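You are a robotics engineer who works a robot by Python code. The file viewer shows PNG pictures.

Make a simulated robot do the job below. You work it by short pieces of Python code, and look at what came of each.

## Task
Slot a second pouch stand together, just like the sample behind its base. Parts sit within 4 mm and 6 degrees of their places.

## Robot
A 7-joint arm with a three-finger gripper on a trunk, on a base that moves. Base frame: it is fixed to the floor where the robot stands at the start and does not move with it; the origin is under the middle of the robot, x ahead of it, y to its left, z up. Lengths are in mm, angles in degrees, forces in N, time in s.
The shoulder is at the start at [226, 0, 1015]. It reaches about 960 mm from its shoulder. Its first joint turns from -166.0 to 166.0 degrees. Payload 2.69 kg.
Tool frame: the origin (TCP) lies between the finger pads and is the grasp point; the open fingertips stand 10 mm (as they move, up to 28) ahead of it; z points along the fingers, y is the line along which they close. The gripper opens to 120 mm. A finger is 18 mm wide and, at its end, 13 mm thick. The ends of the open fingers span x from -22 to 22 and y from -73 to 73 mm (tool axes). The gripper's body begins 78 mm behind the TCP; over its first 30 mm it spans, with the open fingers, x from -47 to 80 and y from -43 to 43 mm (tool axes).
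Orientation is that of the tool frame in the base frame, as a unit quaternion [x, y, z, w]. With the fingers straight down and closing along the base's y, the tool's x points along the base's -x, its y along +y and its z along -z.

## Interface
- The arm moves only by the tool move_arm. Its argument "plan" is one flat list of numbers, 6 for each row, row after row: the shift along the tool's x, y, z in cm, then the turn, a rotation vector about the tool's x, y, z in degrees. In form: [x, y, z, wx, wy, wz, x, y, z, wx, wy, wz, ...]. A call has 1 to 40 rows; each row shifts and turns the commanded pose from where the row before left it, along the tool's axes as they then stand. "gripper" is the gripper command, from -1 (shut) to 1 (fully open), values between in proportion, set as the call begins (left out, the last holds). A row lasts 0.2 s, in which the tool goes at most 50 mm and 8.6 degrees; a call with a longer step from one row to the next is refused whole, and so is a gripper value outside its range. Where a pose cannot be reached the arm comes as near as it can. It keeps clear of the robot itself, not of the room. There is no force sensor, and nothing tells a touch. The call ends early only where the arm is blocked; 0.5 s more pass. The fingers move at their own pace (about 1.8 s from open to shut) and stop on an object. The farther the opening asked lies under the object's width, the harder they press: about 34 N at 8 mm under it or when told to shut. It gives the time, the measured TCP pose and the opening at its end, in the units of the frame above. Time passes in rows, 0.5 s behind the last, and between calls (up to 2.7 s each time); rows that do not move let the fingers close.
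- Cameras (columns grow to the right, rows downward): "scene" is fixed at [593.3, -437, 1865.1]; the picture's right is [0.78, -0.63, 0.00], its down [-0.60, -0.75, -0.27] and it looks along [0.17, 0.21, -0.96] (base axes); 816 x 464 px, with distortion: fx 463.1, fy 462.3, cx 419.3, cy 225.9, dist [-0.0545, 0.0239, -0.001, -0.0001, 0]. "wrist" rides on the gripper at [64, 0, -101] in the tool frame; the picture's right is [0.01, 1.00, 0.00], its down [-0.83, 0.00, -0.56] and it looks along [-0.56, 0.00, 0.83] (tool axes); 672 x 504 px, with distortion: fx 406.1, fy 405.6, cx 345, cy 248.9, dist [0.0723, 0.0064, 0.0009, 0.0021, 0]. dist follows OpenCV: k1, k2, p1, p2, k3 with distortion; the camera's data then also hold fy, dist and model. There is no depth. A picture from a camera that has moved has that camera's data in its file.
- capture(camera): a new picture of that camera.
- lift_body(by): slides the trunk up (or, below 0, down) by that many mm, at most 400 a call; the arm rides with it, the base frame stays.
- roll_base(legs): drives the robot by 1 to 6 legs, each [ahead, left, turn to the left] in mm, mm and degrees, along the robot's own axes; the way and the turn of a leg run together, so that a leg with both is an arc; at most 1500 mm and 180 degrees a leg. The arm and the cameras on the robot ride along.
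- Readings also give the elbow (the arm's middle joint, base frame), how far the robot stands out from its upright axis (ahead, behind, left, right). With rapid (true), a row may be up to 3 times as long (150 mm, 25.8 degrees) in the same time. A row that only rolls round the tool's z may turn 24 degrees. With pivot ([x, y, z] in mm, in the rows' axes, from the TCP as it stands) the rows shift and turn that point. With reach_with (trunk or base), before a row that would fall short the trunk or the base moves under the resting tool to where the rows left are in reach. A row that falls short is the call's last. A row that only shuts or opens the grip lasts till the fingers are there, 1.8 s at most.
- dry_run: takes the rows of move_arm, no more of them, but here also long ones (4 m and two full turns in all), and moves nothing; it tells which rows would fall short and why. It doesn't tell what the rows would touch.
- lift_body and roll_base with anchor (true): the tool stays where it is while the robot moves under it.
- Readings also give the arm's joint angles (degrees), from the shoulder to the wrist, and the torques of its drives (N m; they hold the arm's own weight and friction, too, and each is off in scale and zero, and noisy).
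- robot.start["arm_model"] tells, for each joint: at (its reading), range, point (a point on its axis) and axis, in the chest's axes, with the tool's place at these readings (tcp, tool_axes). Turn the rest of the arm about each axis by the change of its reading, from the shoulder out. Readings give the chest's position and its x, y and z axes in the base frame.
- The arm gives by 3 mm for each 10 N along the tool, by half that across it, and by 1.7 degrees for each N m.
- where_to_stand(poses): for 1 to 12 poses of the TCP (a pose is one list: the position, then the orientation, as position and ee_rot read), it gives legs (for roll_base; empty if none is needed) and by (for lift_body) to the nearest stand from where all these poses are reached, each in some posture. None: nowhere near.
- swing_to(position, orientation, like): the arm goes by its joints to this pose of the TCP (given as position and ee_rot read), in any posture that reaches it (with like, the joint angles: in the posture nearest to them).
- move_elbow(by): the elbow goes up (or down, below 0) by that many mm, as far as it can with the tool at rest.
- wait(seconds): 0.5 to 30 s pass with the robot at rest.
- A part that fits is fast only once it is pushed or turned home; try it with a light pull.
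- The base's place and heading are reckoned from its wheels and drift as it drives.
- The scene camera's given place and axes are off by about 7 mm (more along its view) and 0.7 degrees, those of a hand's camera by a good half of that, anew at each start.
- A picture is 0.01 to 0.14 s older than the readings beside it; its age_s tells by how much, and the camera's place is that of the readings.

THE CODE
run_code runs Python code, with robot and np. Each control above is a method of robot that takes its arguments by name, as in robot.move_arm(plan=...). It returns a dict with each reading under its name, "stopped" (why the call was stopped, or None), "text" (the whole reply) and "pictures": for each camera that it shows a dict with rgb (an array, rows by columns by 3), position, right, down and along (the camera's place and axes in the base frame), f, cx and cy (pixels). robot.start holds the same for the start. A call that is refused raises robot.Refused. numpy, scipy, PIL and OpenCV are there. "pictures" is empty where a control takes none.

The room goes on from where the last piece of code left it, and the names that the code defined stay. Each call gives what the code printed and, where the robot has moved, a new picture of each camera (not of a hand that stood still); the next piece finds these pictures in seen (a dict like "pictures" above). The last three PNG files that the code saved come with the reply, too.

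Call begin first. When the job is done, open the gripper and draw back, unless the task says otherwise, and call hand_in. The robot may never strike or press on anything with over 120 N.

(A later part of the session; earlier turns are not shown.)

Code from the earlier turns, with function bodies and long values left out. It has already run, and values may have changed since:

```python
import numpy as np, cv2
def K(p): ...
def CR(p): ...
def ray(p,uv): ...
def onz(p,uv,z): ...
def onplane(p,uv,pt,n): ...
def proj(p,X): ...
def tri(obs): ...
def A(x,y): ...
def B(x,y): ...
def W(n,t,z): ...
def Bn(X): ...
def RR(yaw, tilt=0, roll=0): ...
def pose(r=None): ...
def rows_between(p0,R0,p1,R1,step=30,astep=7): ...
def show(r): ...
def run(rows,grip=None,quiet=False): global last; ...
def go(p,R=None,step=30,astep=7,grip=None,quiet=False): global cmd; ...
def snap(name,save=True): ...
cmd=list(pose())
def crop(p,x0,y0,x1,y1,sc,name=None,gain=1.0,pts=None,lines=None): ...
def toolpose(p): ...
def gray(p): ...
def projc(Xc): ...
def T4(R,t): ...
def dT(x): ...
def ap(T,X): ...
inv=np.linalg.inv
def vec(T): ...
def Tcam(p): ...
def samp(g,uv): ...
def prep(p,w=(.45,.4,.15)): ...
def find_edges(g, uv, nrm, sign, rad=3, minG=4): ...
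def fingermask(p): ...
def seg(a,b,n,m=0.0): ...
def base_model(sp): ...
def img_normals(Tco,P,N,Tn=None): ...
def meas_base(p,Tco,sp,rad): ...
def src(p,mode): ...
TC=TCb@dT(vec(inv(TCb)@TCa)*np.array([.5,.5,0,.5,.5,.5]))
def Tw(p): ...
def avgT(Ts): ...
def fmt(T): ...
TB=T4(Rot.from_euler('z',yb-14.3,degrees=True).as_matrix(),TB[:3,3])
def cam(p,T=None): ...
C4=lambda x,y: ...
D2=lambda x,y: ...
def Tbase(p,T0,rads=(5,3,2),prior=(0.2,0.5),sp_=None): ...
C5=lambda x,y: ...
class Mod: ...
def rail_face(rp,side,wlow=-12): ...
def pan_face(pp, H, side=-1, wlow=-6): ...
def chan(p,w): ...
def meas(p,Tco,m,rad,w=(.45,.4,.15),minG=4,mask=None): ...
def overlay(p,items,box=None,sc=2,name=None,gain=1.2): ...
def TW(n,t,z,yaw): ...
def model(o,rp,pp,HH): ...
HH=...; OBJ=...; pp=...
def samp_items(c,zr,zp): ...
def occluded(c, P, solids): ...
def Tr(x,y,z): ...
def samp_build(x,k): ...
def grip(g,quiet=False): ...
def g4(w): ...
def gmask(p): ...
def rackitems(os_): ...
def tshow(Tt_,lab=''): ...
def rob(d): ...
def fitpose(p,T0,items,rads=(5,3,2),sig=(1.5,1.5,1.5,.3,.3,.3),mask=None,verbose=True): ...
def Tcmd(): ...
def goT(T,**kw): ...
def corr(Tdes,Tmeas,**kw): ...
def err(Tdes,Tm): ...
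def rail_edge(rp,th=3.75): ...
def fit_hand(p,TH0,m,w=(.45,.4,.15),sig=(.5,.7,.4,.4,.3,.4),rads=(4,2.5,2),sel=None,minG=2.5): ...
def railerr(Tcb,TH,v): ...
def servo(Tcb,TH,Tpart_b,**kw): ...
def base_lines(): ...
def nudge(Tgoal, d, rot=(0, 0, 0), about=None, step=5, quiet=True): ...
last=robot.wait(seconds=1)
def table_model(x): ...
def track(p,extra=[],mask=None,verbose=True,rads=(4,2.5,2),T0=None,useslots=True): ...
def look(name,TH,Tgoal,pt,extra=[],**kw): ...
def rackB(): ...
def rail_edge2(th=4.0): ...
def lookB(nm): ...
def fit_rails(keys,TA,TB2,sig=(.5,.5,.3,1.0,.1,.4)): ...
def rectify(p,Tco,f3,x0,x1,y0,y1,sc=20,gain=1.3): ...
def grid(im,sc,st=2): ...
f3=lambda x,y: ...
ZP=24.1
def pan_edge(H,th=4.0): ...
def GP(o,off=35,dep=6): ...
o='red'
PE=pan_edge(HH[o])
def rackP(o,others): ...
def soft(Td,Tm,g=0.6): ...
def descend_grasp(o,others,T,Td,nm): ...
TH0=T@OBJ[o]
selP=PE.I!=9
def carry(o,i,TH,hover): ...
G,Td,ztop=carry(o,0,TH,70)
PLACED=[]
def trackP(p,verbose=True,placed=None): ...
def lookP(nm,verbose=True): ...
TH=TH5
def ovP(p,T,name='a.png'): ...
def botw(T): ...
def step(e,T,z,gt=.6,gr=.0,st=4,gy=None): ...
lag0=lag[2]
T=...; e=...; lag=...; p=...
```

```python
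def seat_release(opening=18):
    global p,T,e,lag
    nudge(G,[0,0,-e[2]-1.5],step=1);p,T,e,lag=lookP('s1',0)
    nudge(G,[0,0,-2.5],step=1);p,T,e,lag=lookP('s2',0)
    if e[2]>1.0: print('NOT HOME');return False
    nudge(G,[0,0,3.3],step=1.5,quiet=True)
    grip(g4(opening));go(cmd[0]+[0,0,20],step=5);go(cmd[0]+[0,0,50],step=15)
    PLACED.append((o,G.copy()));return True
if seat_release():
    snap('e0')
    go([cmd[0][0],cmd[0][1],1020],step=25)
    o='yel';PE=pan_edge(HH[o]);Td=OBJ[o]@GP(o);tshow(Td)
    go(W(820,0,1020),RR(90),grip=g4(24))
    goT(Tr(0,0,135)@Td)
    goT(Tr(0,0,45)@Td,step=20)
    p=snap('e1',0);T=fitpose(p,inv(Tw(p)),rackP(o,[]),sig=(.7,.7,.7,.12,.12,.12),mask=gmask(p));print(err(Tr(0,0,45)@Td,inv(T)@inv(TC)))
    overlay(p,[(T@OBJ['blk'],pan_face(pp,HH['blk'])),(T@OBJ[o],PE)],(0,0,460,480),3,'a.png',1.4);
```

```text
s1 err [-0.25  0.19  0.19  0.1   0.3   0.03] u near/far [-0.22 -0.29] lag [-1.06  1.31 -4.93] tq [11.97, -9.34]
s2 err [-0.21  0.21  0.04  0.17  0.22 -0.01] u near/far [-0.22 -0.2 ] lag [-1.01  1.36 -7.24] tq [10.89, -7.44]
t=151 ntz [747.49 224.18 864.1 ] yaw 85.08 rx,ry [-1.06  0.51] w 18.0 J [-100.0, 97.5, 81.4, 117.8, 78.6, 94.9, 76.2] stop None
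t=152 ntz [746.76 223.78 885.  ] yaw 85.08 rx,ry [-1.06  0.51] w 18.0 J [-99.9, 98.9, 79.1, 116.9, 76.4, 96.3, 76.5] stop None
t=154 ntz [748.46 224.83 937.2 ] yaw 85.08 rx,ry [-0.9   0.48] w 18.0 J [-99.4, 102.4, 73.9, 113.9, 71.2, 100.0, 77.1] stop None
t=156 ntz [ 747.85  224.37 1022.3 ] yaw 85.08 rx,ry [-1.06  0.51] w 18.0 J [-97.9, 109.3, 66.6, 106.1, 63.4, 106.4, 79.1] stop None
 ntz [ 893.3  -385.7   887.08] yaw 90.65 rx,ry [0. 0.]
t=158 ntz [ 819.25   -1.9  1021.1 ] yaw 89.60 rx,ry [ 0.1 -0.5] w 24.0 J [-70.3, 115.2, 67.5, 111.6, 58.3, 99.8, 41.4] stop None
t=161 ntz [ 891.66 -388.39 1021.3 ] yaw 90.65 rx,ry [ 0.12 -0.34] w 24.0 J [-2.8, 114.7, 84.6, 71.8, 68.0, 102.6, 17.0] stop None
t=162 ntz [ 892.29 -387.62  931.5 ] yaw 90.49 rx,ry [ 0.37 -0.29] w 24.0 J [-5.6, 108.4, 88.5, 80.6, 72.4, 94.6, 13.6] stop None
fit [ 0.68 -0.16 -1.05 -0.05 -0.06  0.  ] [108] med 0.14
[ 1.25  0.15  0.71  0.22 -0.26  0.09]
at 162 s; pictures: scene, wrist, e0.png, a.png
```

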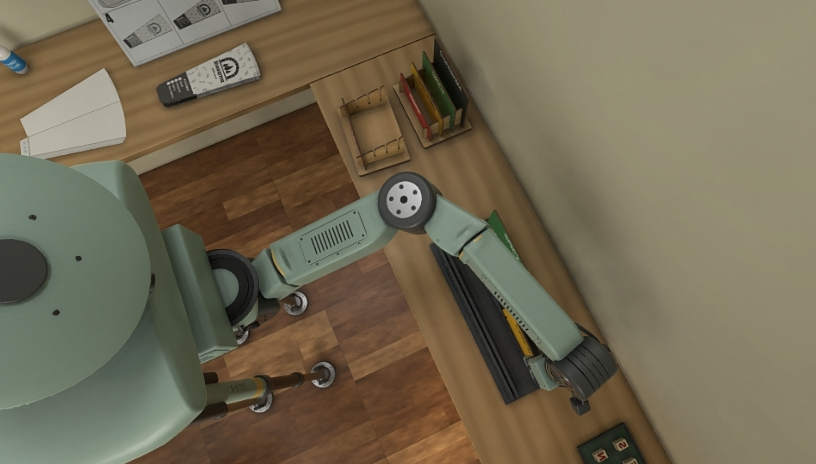

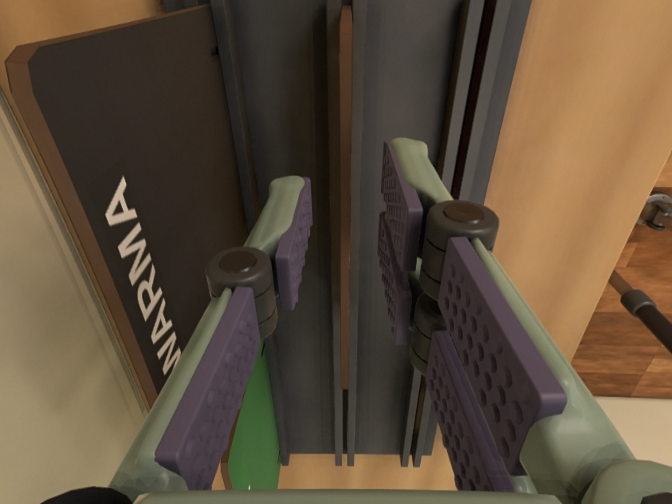

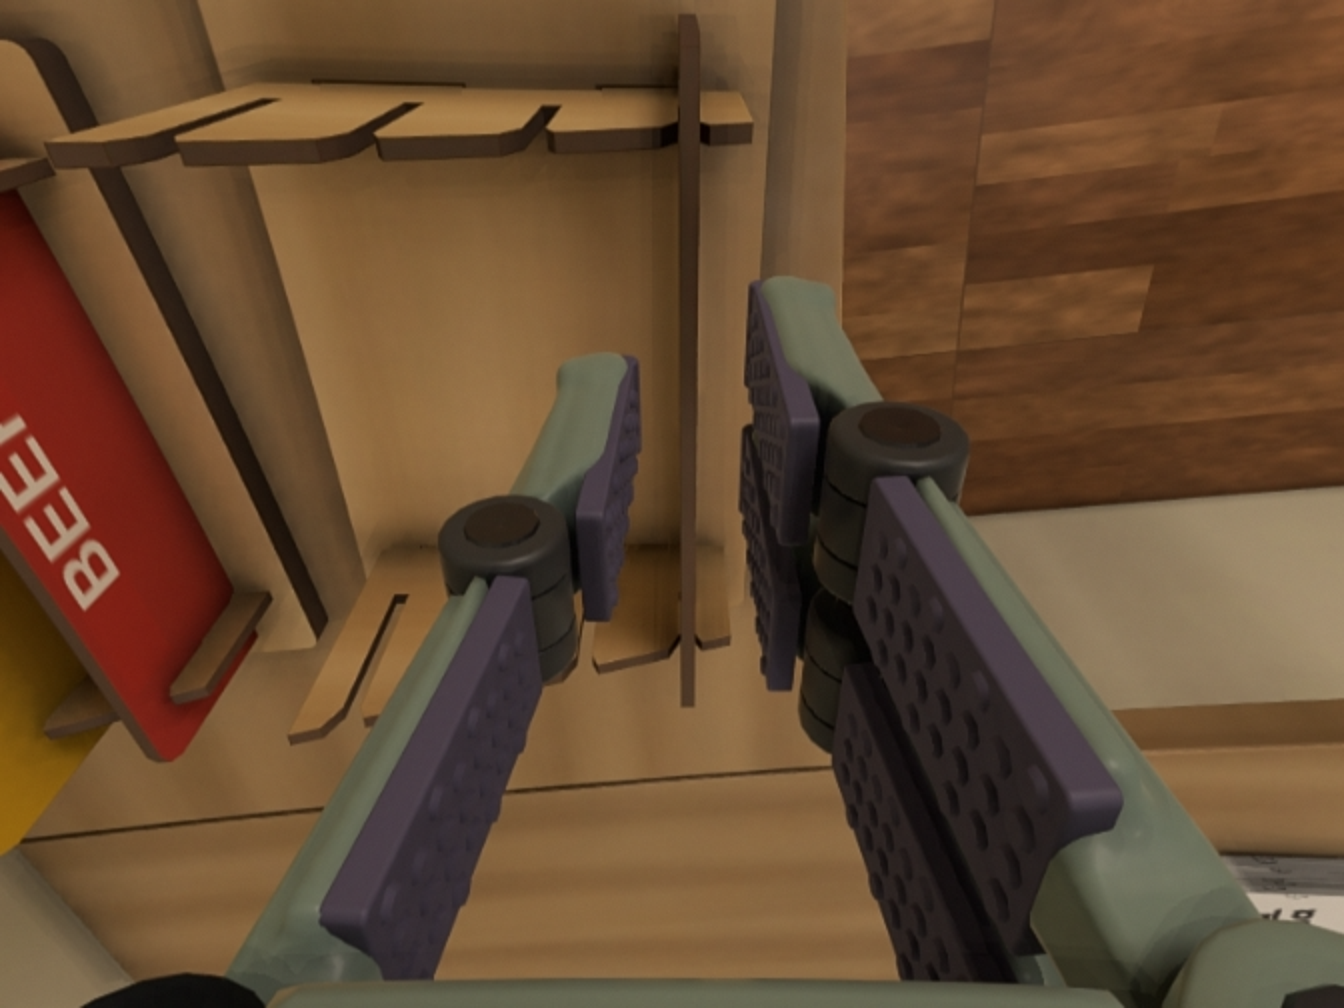

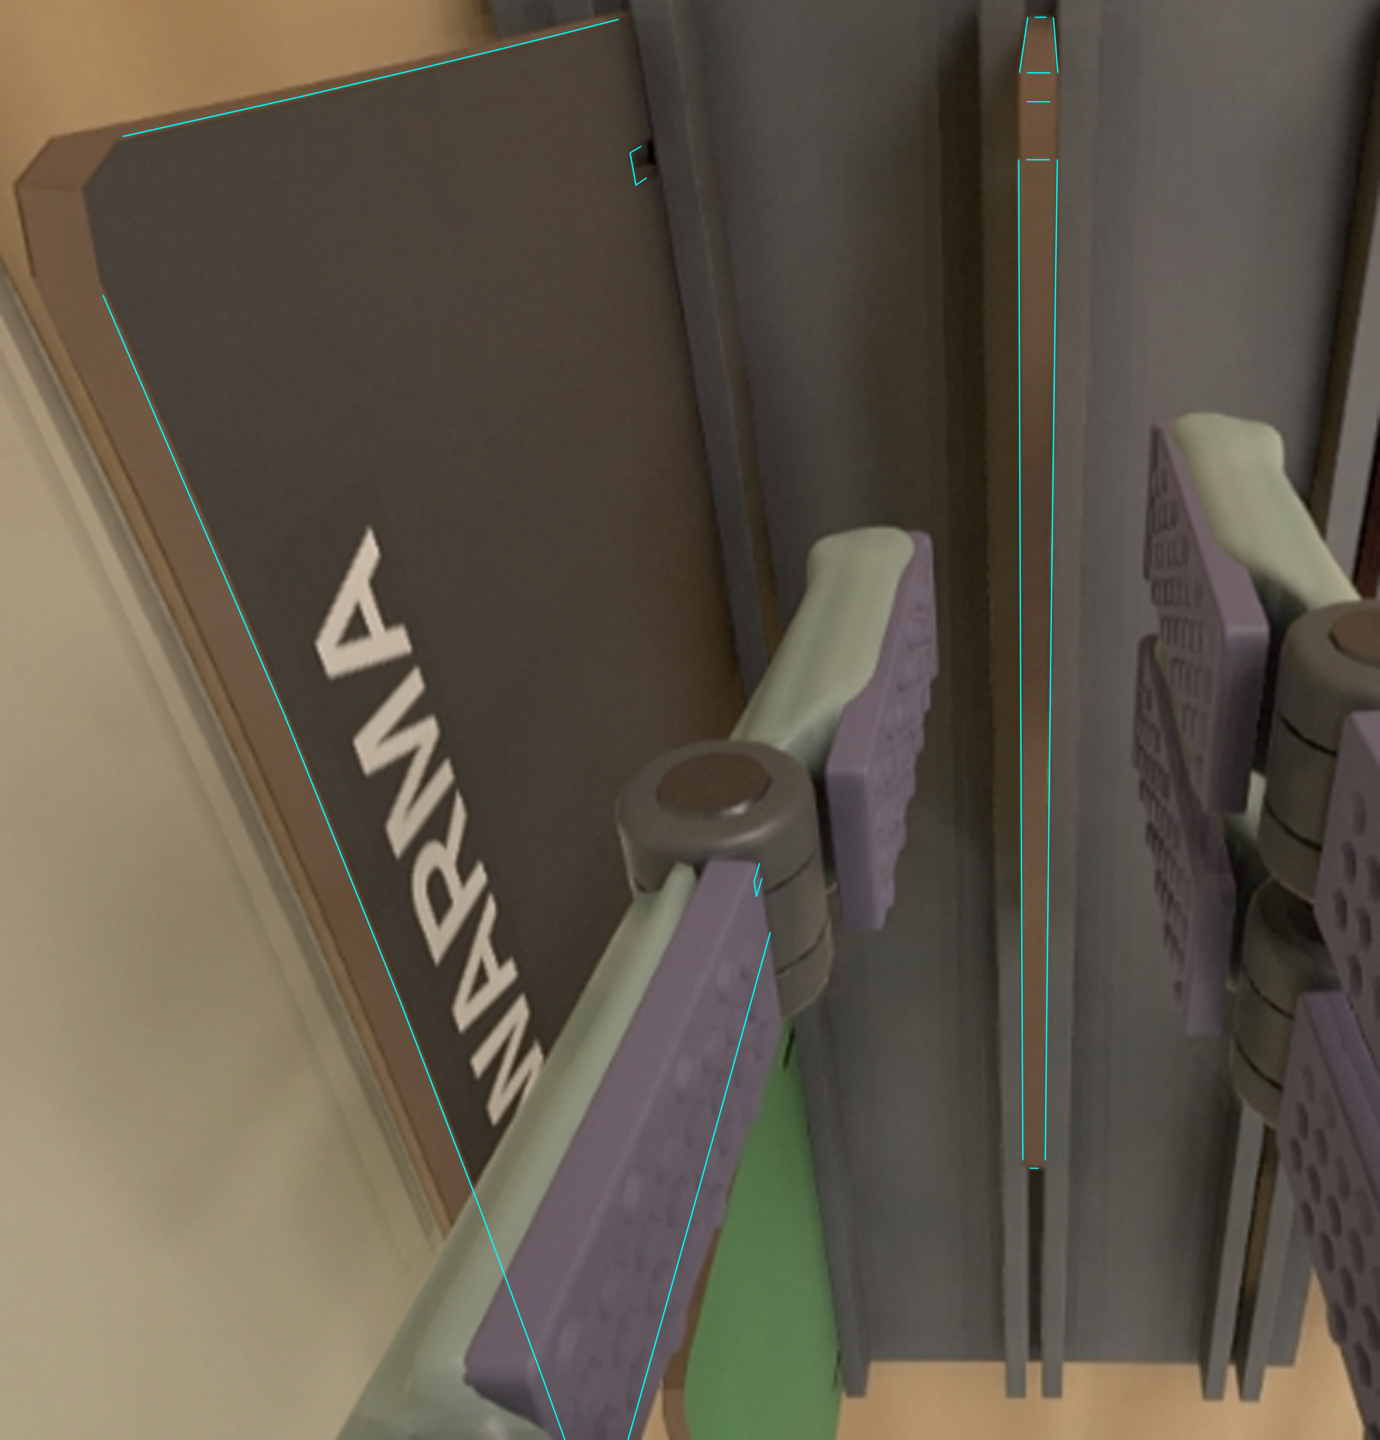

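```python
def pick_carry(i,others,hover,nm):
    global p,T,e,lag,TH,TH0,G,Td,selP
    p,T,e=descend_grasp(o,others,T,Td,nm+'2')
    TH0=T@OBJ[o];grip(-1)
    if not 2.5<last['width']<5: print('bad grip');return False
    selP=PE.I!=9
    G,Td,ztop=carry(o,i,TH0,hover)
    go(W(Bn(Td[:3,3])[0]+10,-40,ztop) if o!='blk' else W(860,-60,ztop),RR(88),step=25)
    Tq=Td.copy();Tq[2,3]=ztop;goT(Tq,step=25)
    goT(Tr(0,0,hover)@Td,step=15)
    p=snap(nm+'5',0);TH=fit_hand(p,TH0,PE,sel=selP,sig=(.7,.4,.4,.2,.8,.5),rads=(5,3,2,2))
    p,T,e,lag=lookP(nm+'5');ovP(p,T);return True
pick_carry(1,[],82,'e')
```

```text
t=164 ntz [ 893.54 -386.06  887.1 ] yaw 90.49 rx,ry [0. 0.] w 24.0 J [-6.6, 105.2, 90.9, 83.6, 74.8, 90.7, 12.5] stop None
fit [-0.18 -0.64 -0.67 -0.02 -0.02 -0.07] [110] med 0.15
grasp err [ 0.16  0.41 -0.12  0.02  0.06  0.17]
t=165 ntz [ 893.52 -385.96  886.9 ] yaw 90.49 rx,ry [0. 0.] w 3.7 J [-6.6, 105.2, 90.9, 83.6, 74.8, 90.7, 12.5] stop None
t=166 ntz [ 893.54 -386.06  918.4 ] yaw 90.49 rx,ry [0. 0.] w 3.7 J [-6.3, 107.3, 89.1, 81.9, 73.0, 93.1, 13.3] stop None
t=168 ntz [ 893.78 -386.2  1017.3 ] yaw 90.49 rx,ry [0. 0.] w 3.7 J [-3.4, 114.2, 84.4, 72.4, 68.1, 101.9, 17.0] stop None
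t=171 ntz [ 786.46  -42.87 1020.7 ] yaw 87.95 rx,ry [0. 0.] w 3.7 J [-65.2, 108.3, 60.9, 117.9, 59.3, 105.1, 30.6] stop None
t=174 ntz [ 777.18  219.05 1019.6 ] yaw 84.67 rx,ry [ 0.04 -0.25] w 3.7 J [-93.2, 108.4, 67.6, 103.8, 66.2, 106.1, 77.9] stop None
t=175 ntz [777.98 219.15 975.  ] yaw 84.76 rx,ry [ 0.04 -0.25] w 3.7 J [-94.0, 105.0, 71.0, 107.8, 69.8, 102.8, 76.8] stop None
hand [-0.14 -0.11  0.55 -0.01 -0.49 -0.11] 97 {1: -0.0, 2: -0.04, 4: -0.05, 5: -0.51, 6: -0.04}
fit [ 0.69 -0.13  0.38  0.03 -0.09 -0.02] [54, 24, 8, 70] med 0.11
e5 err [ 1.89 -1.66 84.9   0.41 -0.36 -0.32] u near/far [1.5  2.29] lag [-1.89  2.13 -2.09] tq [13.38, -11.11]
at 175 s; pictures: scene, wrist, a.png
```

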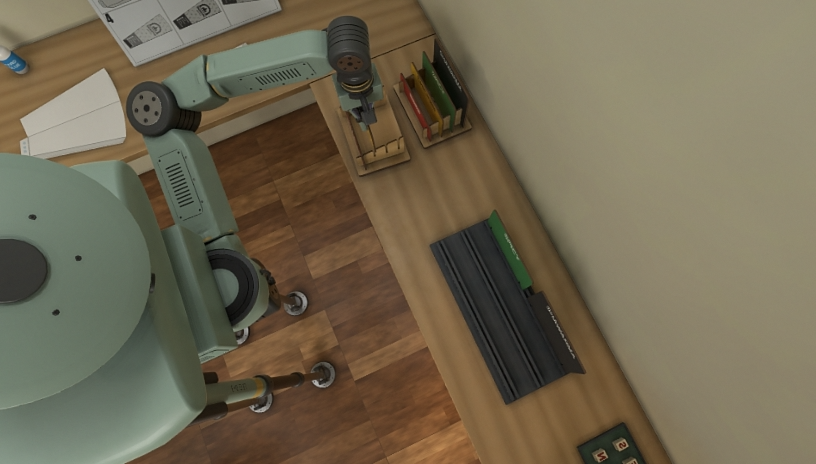

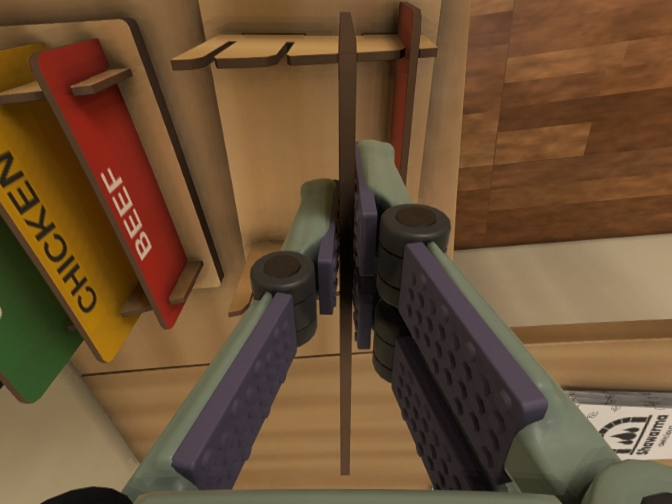

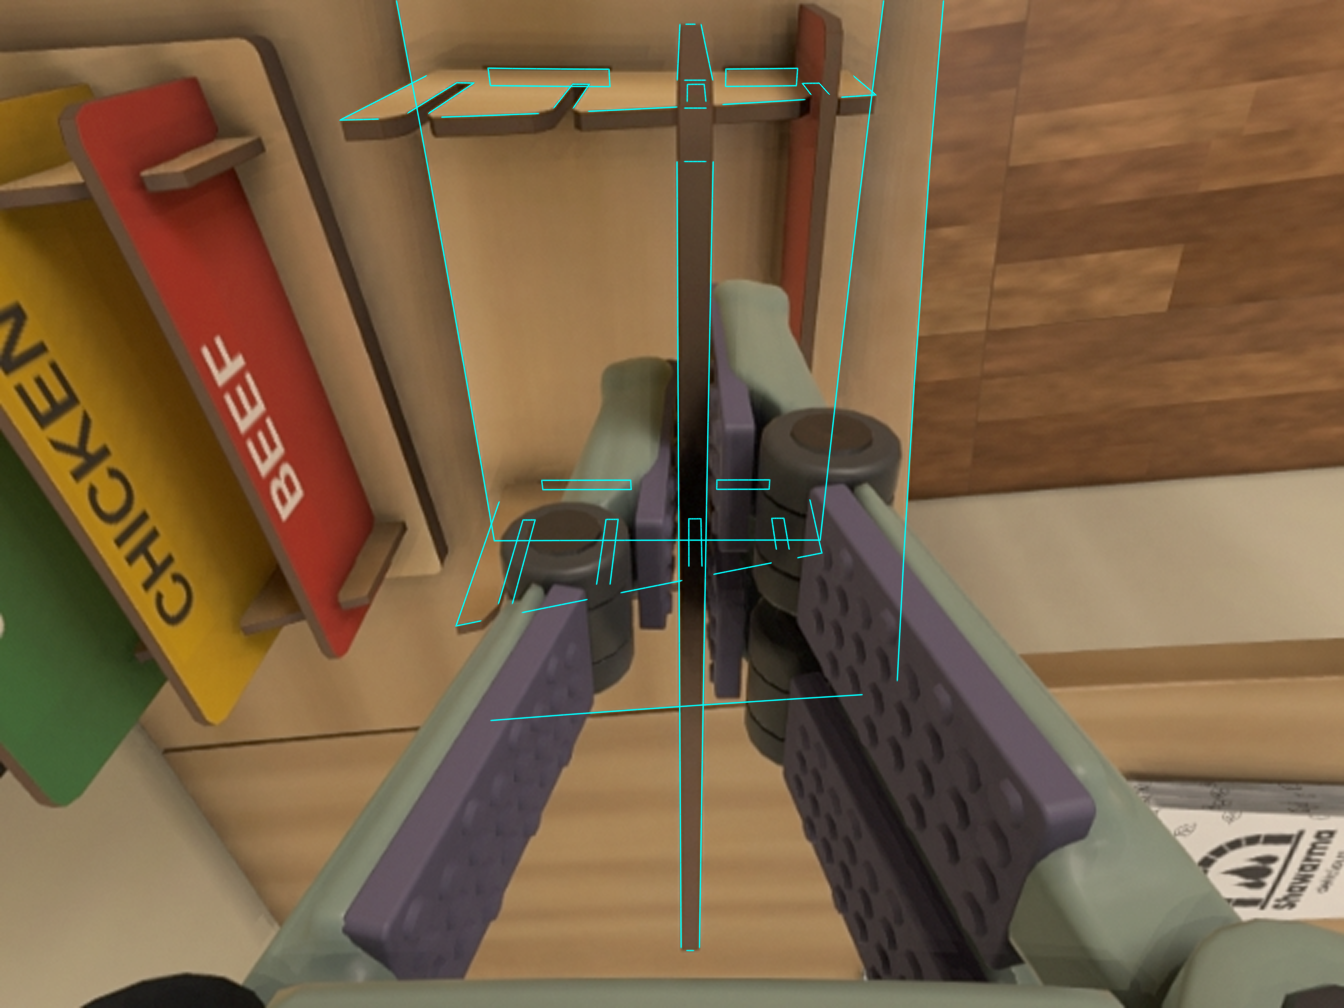

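```python
def align(ztop):
    global p,T,e,lag,lag0
    step(e,T,ztop+15,.8,.6);p,T,e,lag=lookP('al',0)
    step(e,T,ztop+9,.6,.5);p,T,e,lag=lookP('al',0)
    step(e,T,ztop+5,.5,.4*(max(abs(e[3]),abs(e[4]))>.3),gy=.4*(abs(e[5])>.15));p,T,e,lag=lookP('al',0)
    for k in range(4):
        if abs(e[0])<.7 and abs(e[1])<.7 and abs(e[5])<.25 and max(abs(e[3]),abs(e[4]))<.4: break
        step(e,T,ztop+4.5-.5*k,.5,.5*(max(abs(e[3]),abs(e[4]))>.3),gy=.5*(abs(e[5])>.15));p,T,e,lag=lookP('al',0)
    lag0=lag[2]
def feed(zs,gt=.4,lim=2.2):
    global p,T,e,lag
    for z in zs:
        step(e,T,z,gt,0,st=1.8);p,T,e,lag=lookP('fd',0)
        if lag[2]<lag0-lim: print('LOAD');return False
    return True
align(58)
ok=feed((58,54,50,45,39,33,28,25.5,23,20.5,17,12,7,2))
fit_hand(p,TH,PE,sel=selP);
```

```text
al err [ 0.07 -0.62 73.29 -0.09 -0.2  -0.37] u near/far [-0.37  0.52] lag [-1.37  2.05 -2.55] tq [13.02, -11.32]
al err [ 0.02  0.28 66.42 -0.09 -0.21  0.16] u near/far [ 0.21 -0.17] lag [-1.43  1.46 -1.99] tq [13.81, -11.5]
al err [ 0.09  0.11 63.3  -0.11 -0.2   0.15] u near/far [ 0.27 -0.09] lag [-1.56  1.46 -2.3 ] tq [13.23, -11.63]
fd err [ 0.21  0.07 57.46 -0.1  -0.2   0.14] u near/far [0.38 0.04] lag [-1.71  1.48 -1.75] tq [13.51, -11.54]
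fd err [ 0.18  0.07 54.58 -0.09 -0.22  0.15] u near/far [ 0.37 -0.  ] lag [-1.74  1.46 -2.33] tq [13.3, -11.05]
fd err [ 0.19  0.09 49.59 -0.08 -0.21  0.16] u near/far [ 0.38 -0.01] lag [-1.83  1.42 -1.91] tq [13.51, -11.66]
fd err [ 0.21  0.21 44.75 -0.04 -0.2   0.16] u near/far [0.4  0.02] lag [-1.96  1.33 -1.63] tq [13.59, -11.67]
fd err [ 0.03 -0.46 39.65 -0.35 -0.27  0.16] u near/far [ 0.22 -0.16] lag [-1.76  1.49 -2.47] tq [13.09, -11.65]
fd err [-0.23  0.44 32.82 -0.13 -0.26  0.12] u near/far [-0.08 -0.38] lag [-1.51  1.07 -2.16] tq [13.63, -11.24]
fd err [ 0.1  -0.11 27.87 -0.14 -0.29  0.17] u near/far [ 0.31 -0.12] lag [-1.73  1.43 -2.03] tq [14.11, -11.21]
fd err [-0.07  0.32 25.21 -0.27 -0.26  0.13] u near/far [ 0.09 -0.24] lag [-1.62  0.86 -1.83] tq [13.92, -11.58]
fd err [ 0.03  0.3  23.42 -0.23 -0.26  0.16] u near/far [ 0.23 -0.17] lag [-1.71  0.82 -2.22] tq [13.3, -11.52]
fd err [-0.06 -0.53 19.57 -0.12 -0.27  0.15] u near/far [ 0.12 -0.24] lag [-1.61  1.68 -1.22] tq [14.11, -12.14]
fd err [-0.22 -0.11 18.06 -0.59 -0.36  0.21] u near/far [ 0.03 -0.47] lag [-1.34  0.82 -2.57] tq [13.36, -11.42]
fd err [-0.18 -0.28 11.71 -0.14 -0.14  0.11] u near/far [-0.04 -0.31] lag [-1.54  1.65 -2.  ] tq [13.38, -11.83]
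fd err [-0.1  -0.11  6.93 -0.12 -0.12  0.11] u near/far [ 0.03 -0.23] lag [-1.56  1.63 -1.92] tq [13.45, -11.28]
fd err [-0.15  0.04  1.76 -0.1  -0.15  0.12] u near/far [-0.  -0.3] lag [-1.44  1.53 -1.67] tq [13.31, -11.91]
hand [ 0.   -0.02  0.03 -0.06  0.02 -0.02] 95 {1: 0.01, 2: -0.03, 4: -0.0, 5: -0.0, 6: -0.0}
at 190 s; pictures: scene, wrist
```

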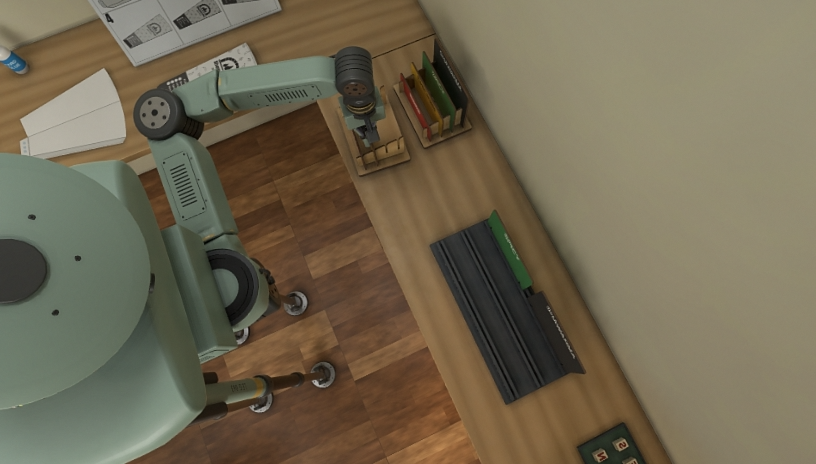

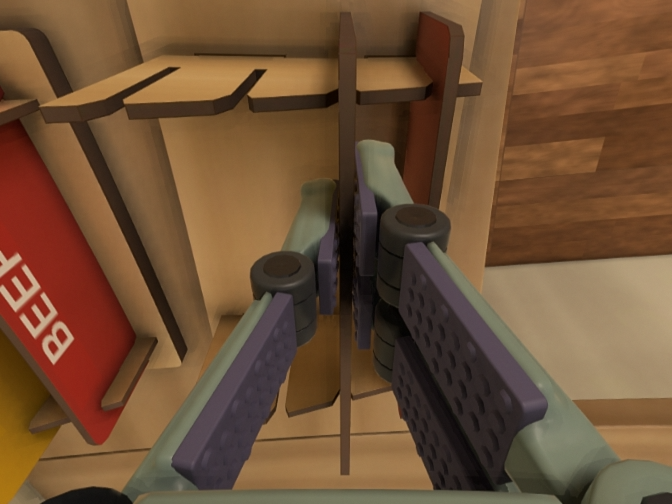

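```python
def goto_panel(name,off,nm):
    global o,PE,Td,p,T
    go([cmd[0][0],cmd[0][1],1040],step=25)
    o=name;PE=pan_edge(HH[o]);Td=OBJ[o]@GP(o,off);tshow(Td)
    go(W(850,0,1040),RR(90),grip=g4(24))
    Tq=Td.copy();Tq[2,3]=1040;goT(Tq)
    goT(Tr(0,0,45)@Td,step=20)
    p=snap(nm,0);T=fitpose(p,inv(Tw(p)),rackP(o,[]),sig=(.7,.7,.7,.12,.12,.12),mask=gmask(p));print(err(Tr(0,0,45)@Td,inv(T)@inv(TC)))
    overlay(p,[(T@OBJ[o],PE)],(200,0,500,500),3,'a.png',1.4)
if seat_release(16):
    snap('f0')
    goto_panel('grn',37,'f1')
```

```text
s1 err [-0.06  0.12  0.07 -0.03 -0.16  0.11] u near/far [ 0.07 -0.19] lag [-1.5   1.56 -3.19] tq [12.71, -10.72]
s2 err [-0.03  0.12  0.06 -0.03 -0.21  0.11] u near/far [ 0.1  -0.16] lag [-1.47  1.57 -5.68] tq [11.24, -7.41]
t=193 ntz [776.6  222.51 890.2 ] yaw 85.24 rx,ry [-0.07  0.09] w 16.2 J [-95.5, 99.3, 79.3, 113.3, 77.1, 96.1, 75.5] stop None
t=194 ntz [777.31 220.94 910.8 ] yaw 85.18 rx,ry [0. 0.] w 16.2 J [-95.3, 100.7, 77.3, 112.2, 75.1, 97.6, 75.8] stop None
t=196 ntz [776.5  222.49 961.  ] yaw 85.18 rx,ry [-0.07  0.09] w 16.2 J [-94.7, 104.2, 72.6, 108.7, 70.5, 101.4, 76.7] stop None
t=197 ntz [ 775.95  221.01 1043.6 ] yaw 85.18 rx,ry [-0.07  0.09] w 16.2 J [-92.9, 110.1, 66.2, 101.0, 64.4, 108.0, 78.4] stop None
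 ntz [ 953.42 -190.6   912.78] yaw 90.65 rx,ry [0. 0.]
t=199 ntz [ 850.64   -3.19 1040.9 ] yaw 89.76 rx,ry [ 0.07 -0.09] w 24.1 J [-65.8, 116.2, 69.2, 104.1, 59.0, 101.7, 44.0] stop None
t=201 ntz [ 952.81 -194.69 1040.7 ] yaw 90.74 rx,ry [-0.34 -0.12] w 24.1 J [-27.9, 117.0, 82.0, 77.8, 64.6, 102.8, 34.7] stop None
t=203 ntz [ 953.51 -193.79  958.9 ] yaw 90.65 rx,ry [0. 0.] w 24.1 J [-30.3, 111.3, 85.7, 86.4, 68.9, 95.4, 31.6] stop None
fit [ 0.61 -0.73 -1.47  0.11 -0.09 -0.06] [112] med 0.10
[ 2.3   0.02 -0.07 -0.13 -0.13  0.02]
at 203 s; pictures: scene, wrist, f0.png, a.png
```

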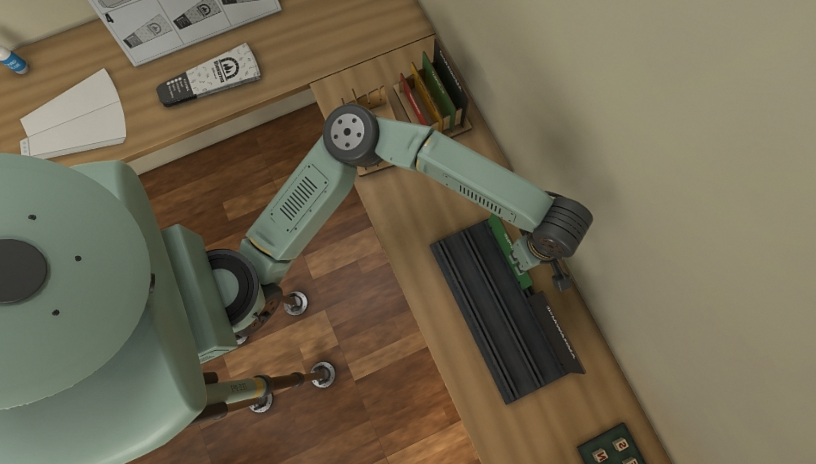

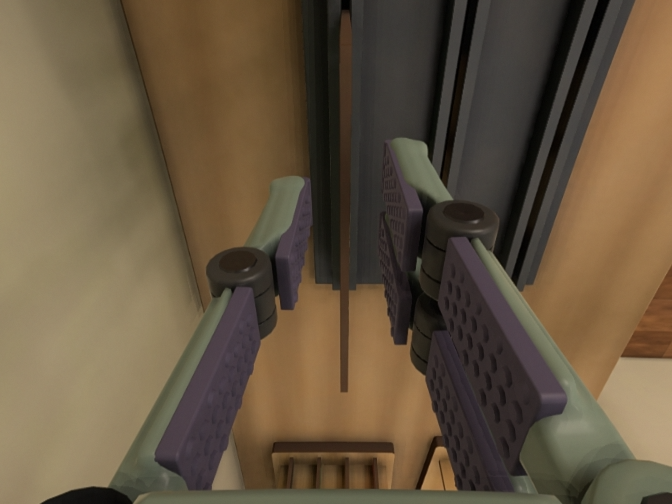

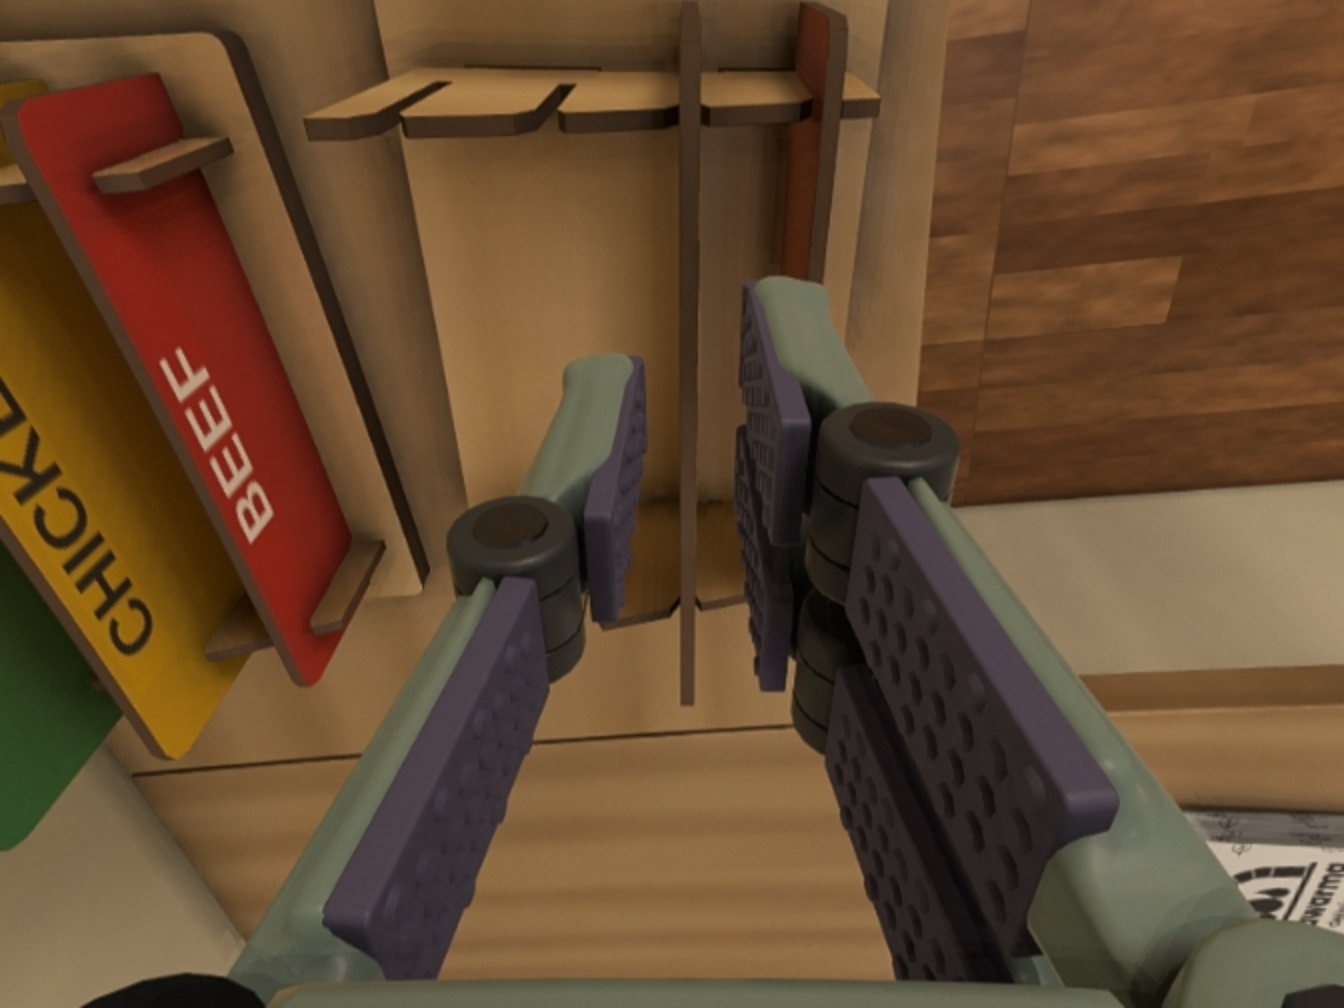

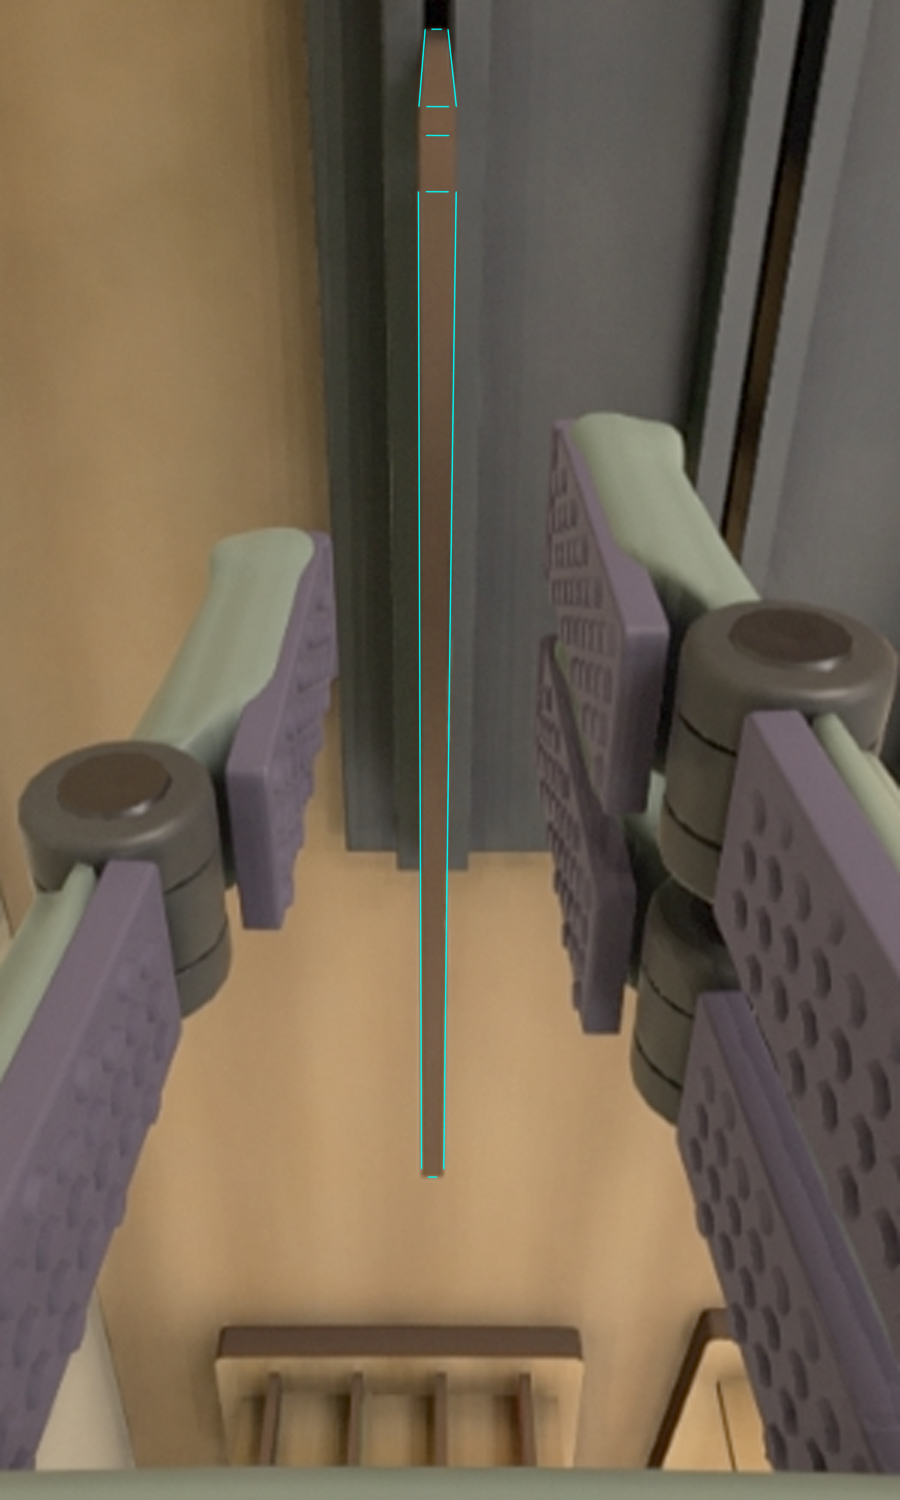

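```python
pick_carry(2,[],95,'f')
```

```text
t=204 ntz [ 952.68 -192.56  912.6 ] yaw 90.65 rx,ry [0. 0.] w 24.1 J [-31.1, 108.1, 88.4, 89.6, 71.8, 91.7, 30.5] stop None
fit [ 1.52 -0.99 -0.84  0.09 -0.02 -0.05] [112] med 0.12
grasp err [ 0.06 -0.42 -0.17 -0.09 -0.07  0.07]
t=205 ntz [ 952.8  -192.22  912.6 ] yaw 90.65 rx,ry [0. 0.] w 4.0 J [-31.2, 108.1, 88.4, 89.6, 71.8, 91.7, 30.6] stop None
t=206 ntz [ 952.2  -189.48  942.9 ] yaw 90.65 rx,ry [0. 0.] w 4.0 J [-31.0, 110.1, 86.5, 87.7, 69.9, 94.1, 31.4] stop None
t=208 ntz [ 952.81 -189.01 1058.1 ] yaw 90.74 rx,ry [-0.07  0.09] w 4.0 J [-27.8, 117.9, 80.8, 76.0, 64.2, 104.5, 35.6] stop None
t=210 ntz [ 816.09  -41.72 1056.8 ] yaw 87.63 rx,ry [ 0.23 -0.12] w 4.0 J [-63.1, 114.1, 62.2, 108.7, 57.3, 105.7, 36.2] stop None
t=213 ntz [ 809.09  214.08 1059.4 ] yaw 85.08 rx,ry [-0.21 -0.29] w 4.0 J [-85.6, 109.5, 65.2, 94.4, 67.2, 111.9, 77.7] stop None
t=214 ntz [ 806.8  217.  1013.8] yaw 85.08 rx,ry [-0.15 -0.39] w 4.0 J [-88.5, 109.1, 70.4, 99.6, 67.3, 105.2, 77.6] stop None
hand [ 0.23 -0.85  0.08  0.15  0.09  0.01] 96 {1: -0.01, 2: -0.03, 4: 0.0, 5: -0.05, 6: -0.01}
fit [ 1.42 -0.06  1.34 -0.   -0.16 -0.05] [60, 39, 0, 54] med 0.08
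f5 err [ 0.7  -1.95 97.72  0.33  0.37 -0.08] u near/far [0.6 0.8] lag [-0.95  1.49 -2.53] tq [14.46, -11.67]
at 214 s; pictures: scene, wrist, a.png
```

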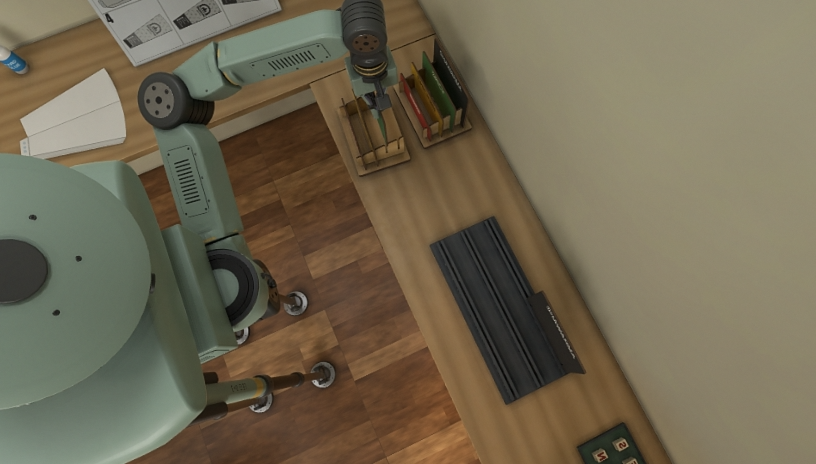

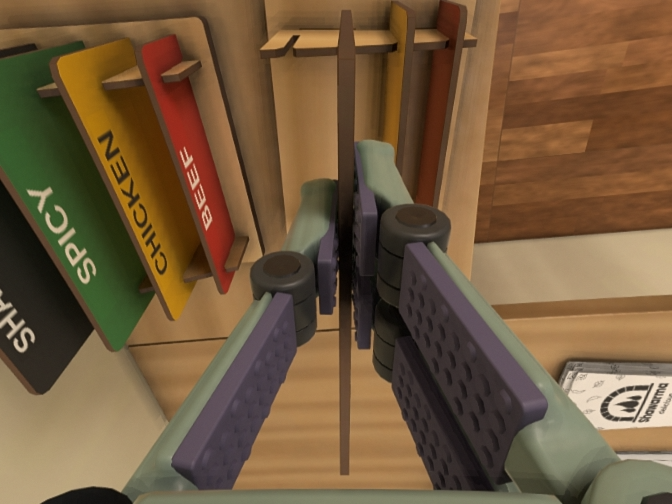

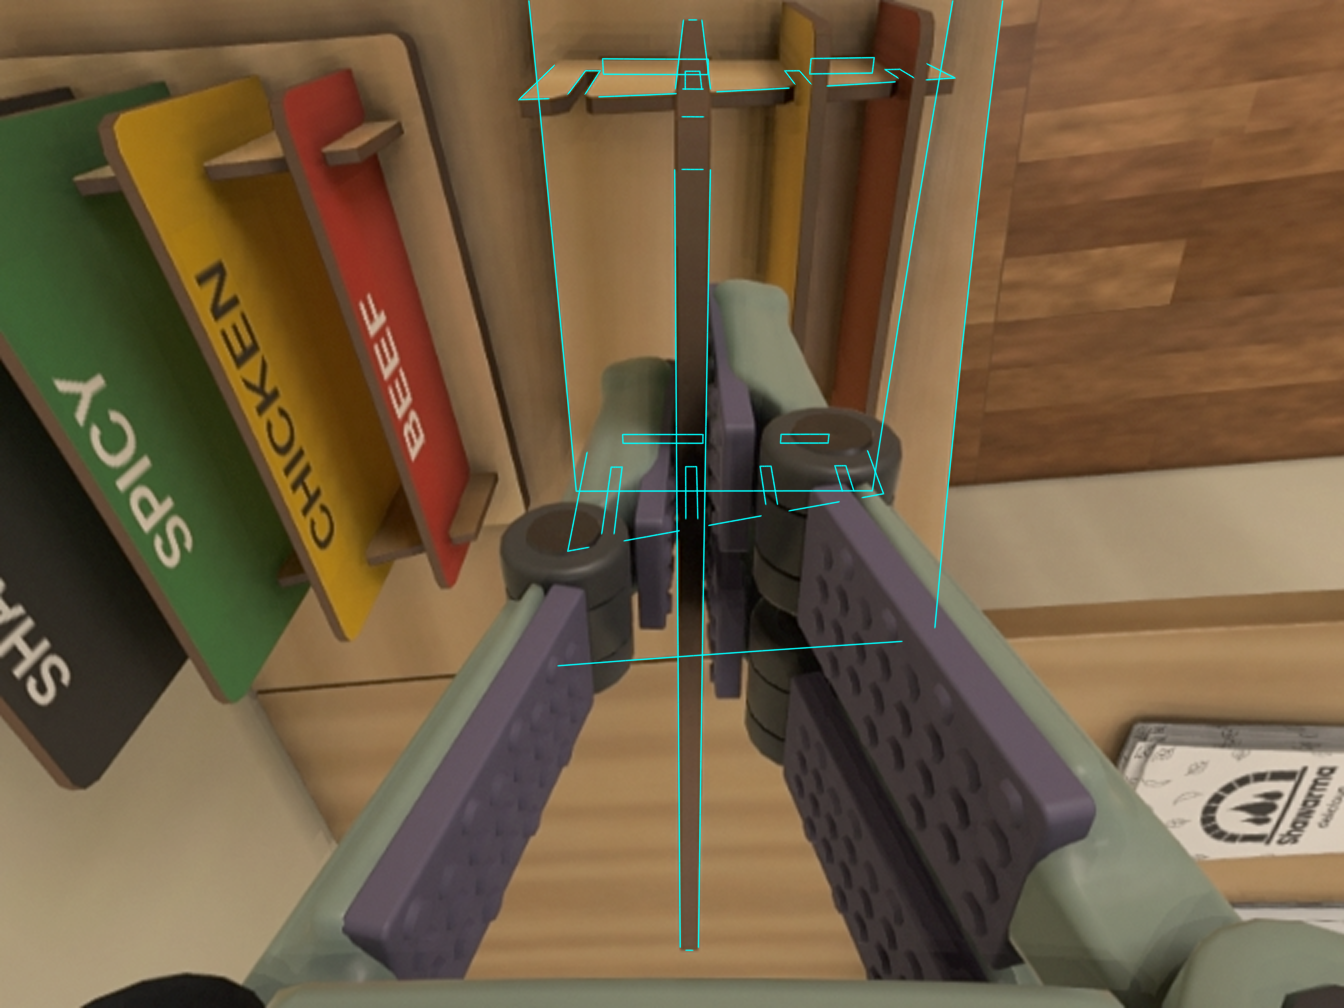

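```python
align(67)
ok=feed((67,63,59,54,47,40,33,28,25.5,23,20.5,17,12,7,2))
fit_hand(p,TH,PE,sel=selP);
```

```text
al err [ 1.45 -0.39 81.76  0.11 -0.05 -0.12] u near/far [1.3 1.6] lag [-1.84  1.45 -2.31] tq [14.18, -11.92]
al err [ 0.43 -0.07 76.09  0.11 -0.08 -0.13] u near/far [0.26 0.59] lag [-1.54  1.46 -2.36] tq [13.74, -11.26]
al err [ 0.95 -0.22 72.4   0.1  -0.07 -0.11] u near/far [0.82 1.08] lag [-2.31  1.63 -2.77] tq [14.22, -11.46]
al err [ 0.33  0.07 70.8   0.12 -0.07 -0.1 ] u near/far [0.21 0.45] lag [-2.17  1.47 -2.06] tq [13.81, -11.88]
fd err [ 0.13  0.13 67.85  0.15 -0.1  -0.1 ] u near/far [0.01 0.26] lag [-2.04  1.44 -2.89] tq [13.86, -11.61]
fd err [ 0.41 -0.01 62.58  0.09 -0.09 -0.11] u near/far [0.27 0.55] lag [-2.39  1.43 -2.51] tq [13.99, -11.51]
fd err [-0.53  0.22 58.89  0.1  -0.07 -0.16] u near/far [-0.72 -0.34] lag [-1.62  1.21 -2.4 ] tq [14.19, -11.19]
fd err [ 0.3   0.07 53.65  0.1  -0.03 -0.1 ] u near/far [0.17 0.42] lag [-2.34  1.28 -2.04] tq [13.44, -11.52]
fd err [ 0.36  0.28 47.5   0.14 -0.03 -0.11] u near/far [0.23 0.5 ] lag [-2.52  1.11 -2.51] tq [13.79, -11.39]
fd err [ 0.64  0.15 39.68  0.16 -0.11 -0.11] u near/far [0.5  0.78] lag [-2.79  1.17 -2.18] tq [13.64, -11.68]
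fd err [-0.02  0.22 32.43  0.18 -0.03 -0.12] u near/far [-0.16  0.13] lag [-2.54  1.07 -1.6 ] tq [14.51, -11.94]
fd err [ 0.04  0.04 28.25  0.17  0.   -0.14] u near/far [-0.13  0.21] lag [-2.64  1.15 -1.84] tq [13.76, -11.68]
fd err [ 0.16  0.03 26.07  0.15  0.03 -0.17] u near/far [-0.04  0.36] lag [-2.8   1.1  -2.43] tq [13.83, -11.82]
fd err [ 0.4   0.16 22.48  0.18 -0.03 -0.13] u near/far [0.24 0.56] lag [-3.03  1.02 -1.89] tq [14.22, -12.11]
fd err [-0.03  0.42 20.67  0.15 -0.08 -0.11] u near/far [-0.17  0.1 ] lag [-2.67  0.63 -2.08] tq [14.46, -11.78]
fd err [-0.14 -0.06 16.93  0.13 -0.07 -0.1 ] u near/far [-0.26 -0.02] lag [-2.57  0.92 -2.02] tq [14.14, -11.88]
fd err [-0.13 -0.15 11.58  0.08 -0.04 -0.11] u near/far [-0.27  0.01] lag [-2.57  0.94 -1.63] tq [14.04, -11.88]
fd err [-0.08 -0.12  7.46  0.12 -0.06 -0.12] u near/far [-0.23  0.07] lag [-2.53  1.04 -2.07] tq [14.1, -11.98]
fd err [ 0.12  0.07  1.8   0.1  -0.04 -0.09] u near/far [0.   0.23] lag [-2.75  0.85 -1.88] tq [13.92, -11.87]
hand [ 0.05  0.03  0.1  -0.17 -0.06 -0.02] 96 {1: 0.04, 2: -0.04, 4: 0.01, 5: -0.82, 6: 0.01}
at 231 s; pictures: scene, wrist
```

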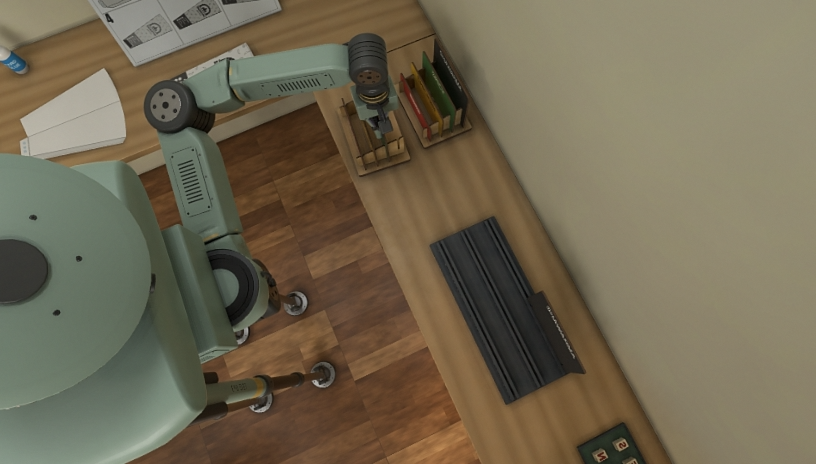

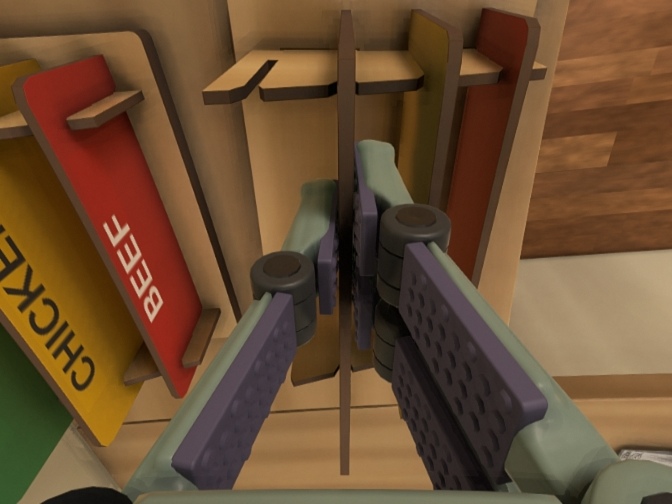

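```python
if seat_release(16):
    snap('h0')
    goto_panel('blk',39,'h1')
    print(last['text'])
```

```text
s1 err [ 0.14  0.    0.28  0.11 -0.08 -0.12] u near/far [-0.01  0.29] lag [-2.68  0.94 -3.66] tq [12.56, -9.39]
s2 err [ 0.19  0.01  0.28  0.11 -0.14 -0.12] u near/far [0.04 0.34] lag [-2.63  0.94 -6.16] tq [11.25, -7.71]
t=234 ntz [806.5  217.75 916.  ] yaw 85.02 rx,ry [ 0.23 -0.12] w 15.7 J [-90.8, 102.2, 78.2, 107.7, 74.7, 96.9, 76.0] stop None
t=236 ntz [805.65 219.08 936.  ] yaw 85.02 rx,ry [ 0.23 -0.12] w 15.7 J [-90.6, 103.6, 76.4, 106.5, 73.0, 98.5, 76.3] stop None
t=237 ntz [806.24 217.99 986.1 ] yaw 84.83 rx,ry [ 0.32 -0.05] w 15.7 J [-89.8, 107.2, 72.3, 102.5, 69.0, 102.4, 77.4] stop None
t=238 ntz [ 805.88  216.97 1042.8 ] yaw 85.02 rx,ry [0.25 0.04] w 15.7 J [-88.4, 111.2, 68.4, 96.9, 65.3, 107.1, 78.8] stop None
 ntz [ 955.54 -389.    943.15] yaw 90.65 rx,ry [0. 0.]
t=240 ntz [ 849.81   -0.72 1042.6 ] yaw 89.67 rx,ry [ 0.21 -0.27] w 24.2 J [-66.4, 117.2, 69.5, 104.2, 58.5, 101.1, 44.6] stop None
t=243 ntz [ 952.67 -391.73 1040.8 ] yaw 90.65 rx,ry [-0.11 -0.23] w 24.2 J [5.6, 115.4, 90.3, 51.0, 69.7, 105.7, 30.3] stop None
t=244 ntz [ 953.13 -390.27  989.  ] yaw 90.65 rx,ry [ 0.3 -0.2] w 24.2 J [2.0, 111.9, 90.9, 59.0, 70.8, 100.5, 27.0] stop None
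fit [ 0.3  -0.08 -0.85 -0.02 -0.03 -0.12] [113] med 0.12
[ 1.27  1.46  0.21  0.15 -0.17  0.19]
clock: 244.0
position: [827.2, -613.6, 989.0]
ee_rot: [-0.618, 0.786, -0.001, 0.003]
width: 24.2
joint angles: [2.0, 111.9, 90.9, 59.0, 70.8, 100.5, 27.0]
joint torques: [0.21, 19.75, -9.84, -1.71, 0.03, 0.01, 0.07]
elbow: [713.1, -279.3, 1145.0]
joints allow a turn about the tool's z of: [140.0, -200.0]
trunk travel left (down, up): [-592.0, 21.0]
robot x, y, heading: [182.8, -98.8, -14.0]
stands out: [799.0, 306.0, 306.0, 431.0]
chest position: [306.6, -128.9, 1013.4]
chest axes: [[0.9695, -0.2449, 0.0002], [0.2449, 0.9695, -0.0001], [-0.0002, 0.0001, 1.0]]
at 244 s; pictures: scene, wrist, h0.png, a.png
```

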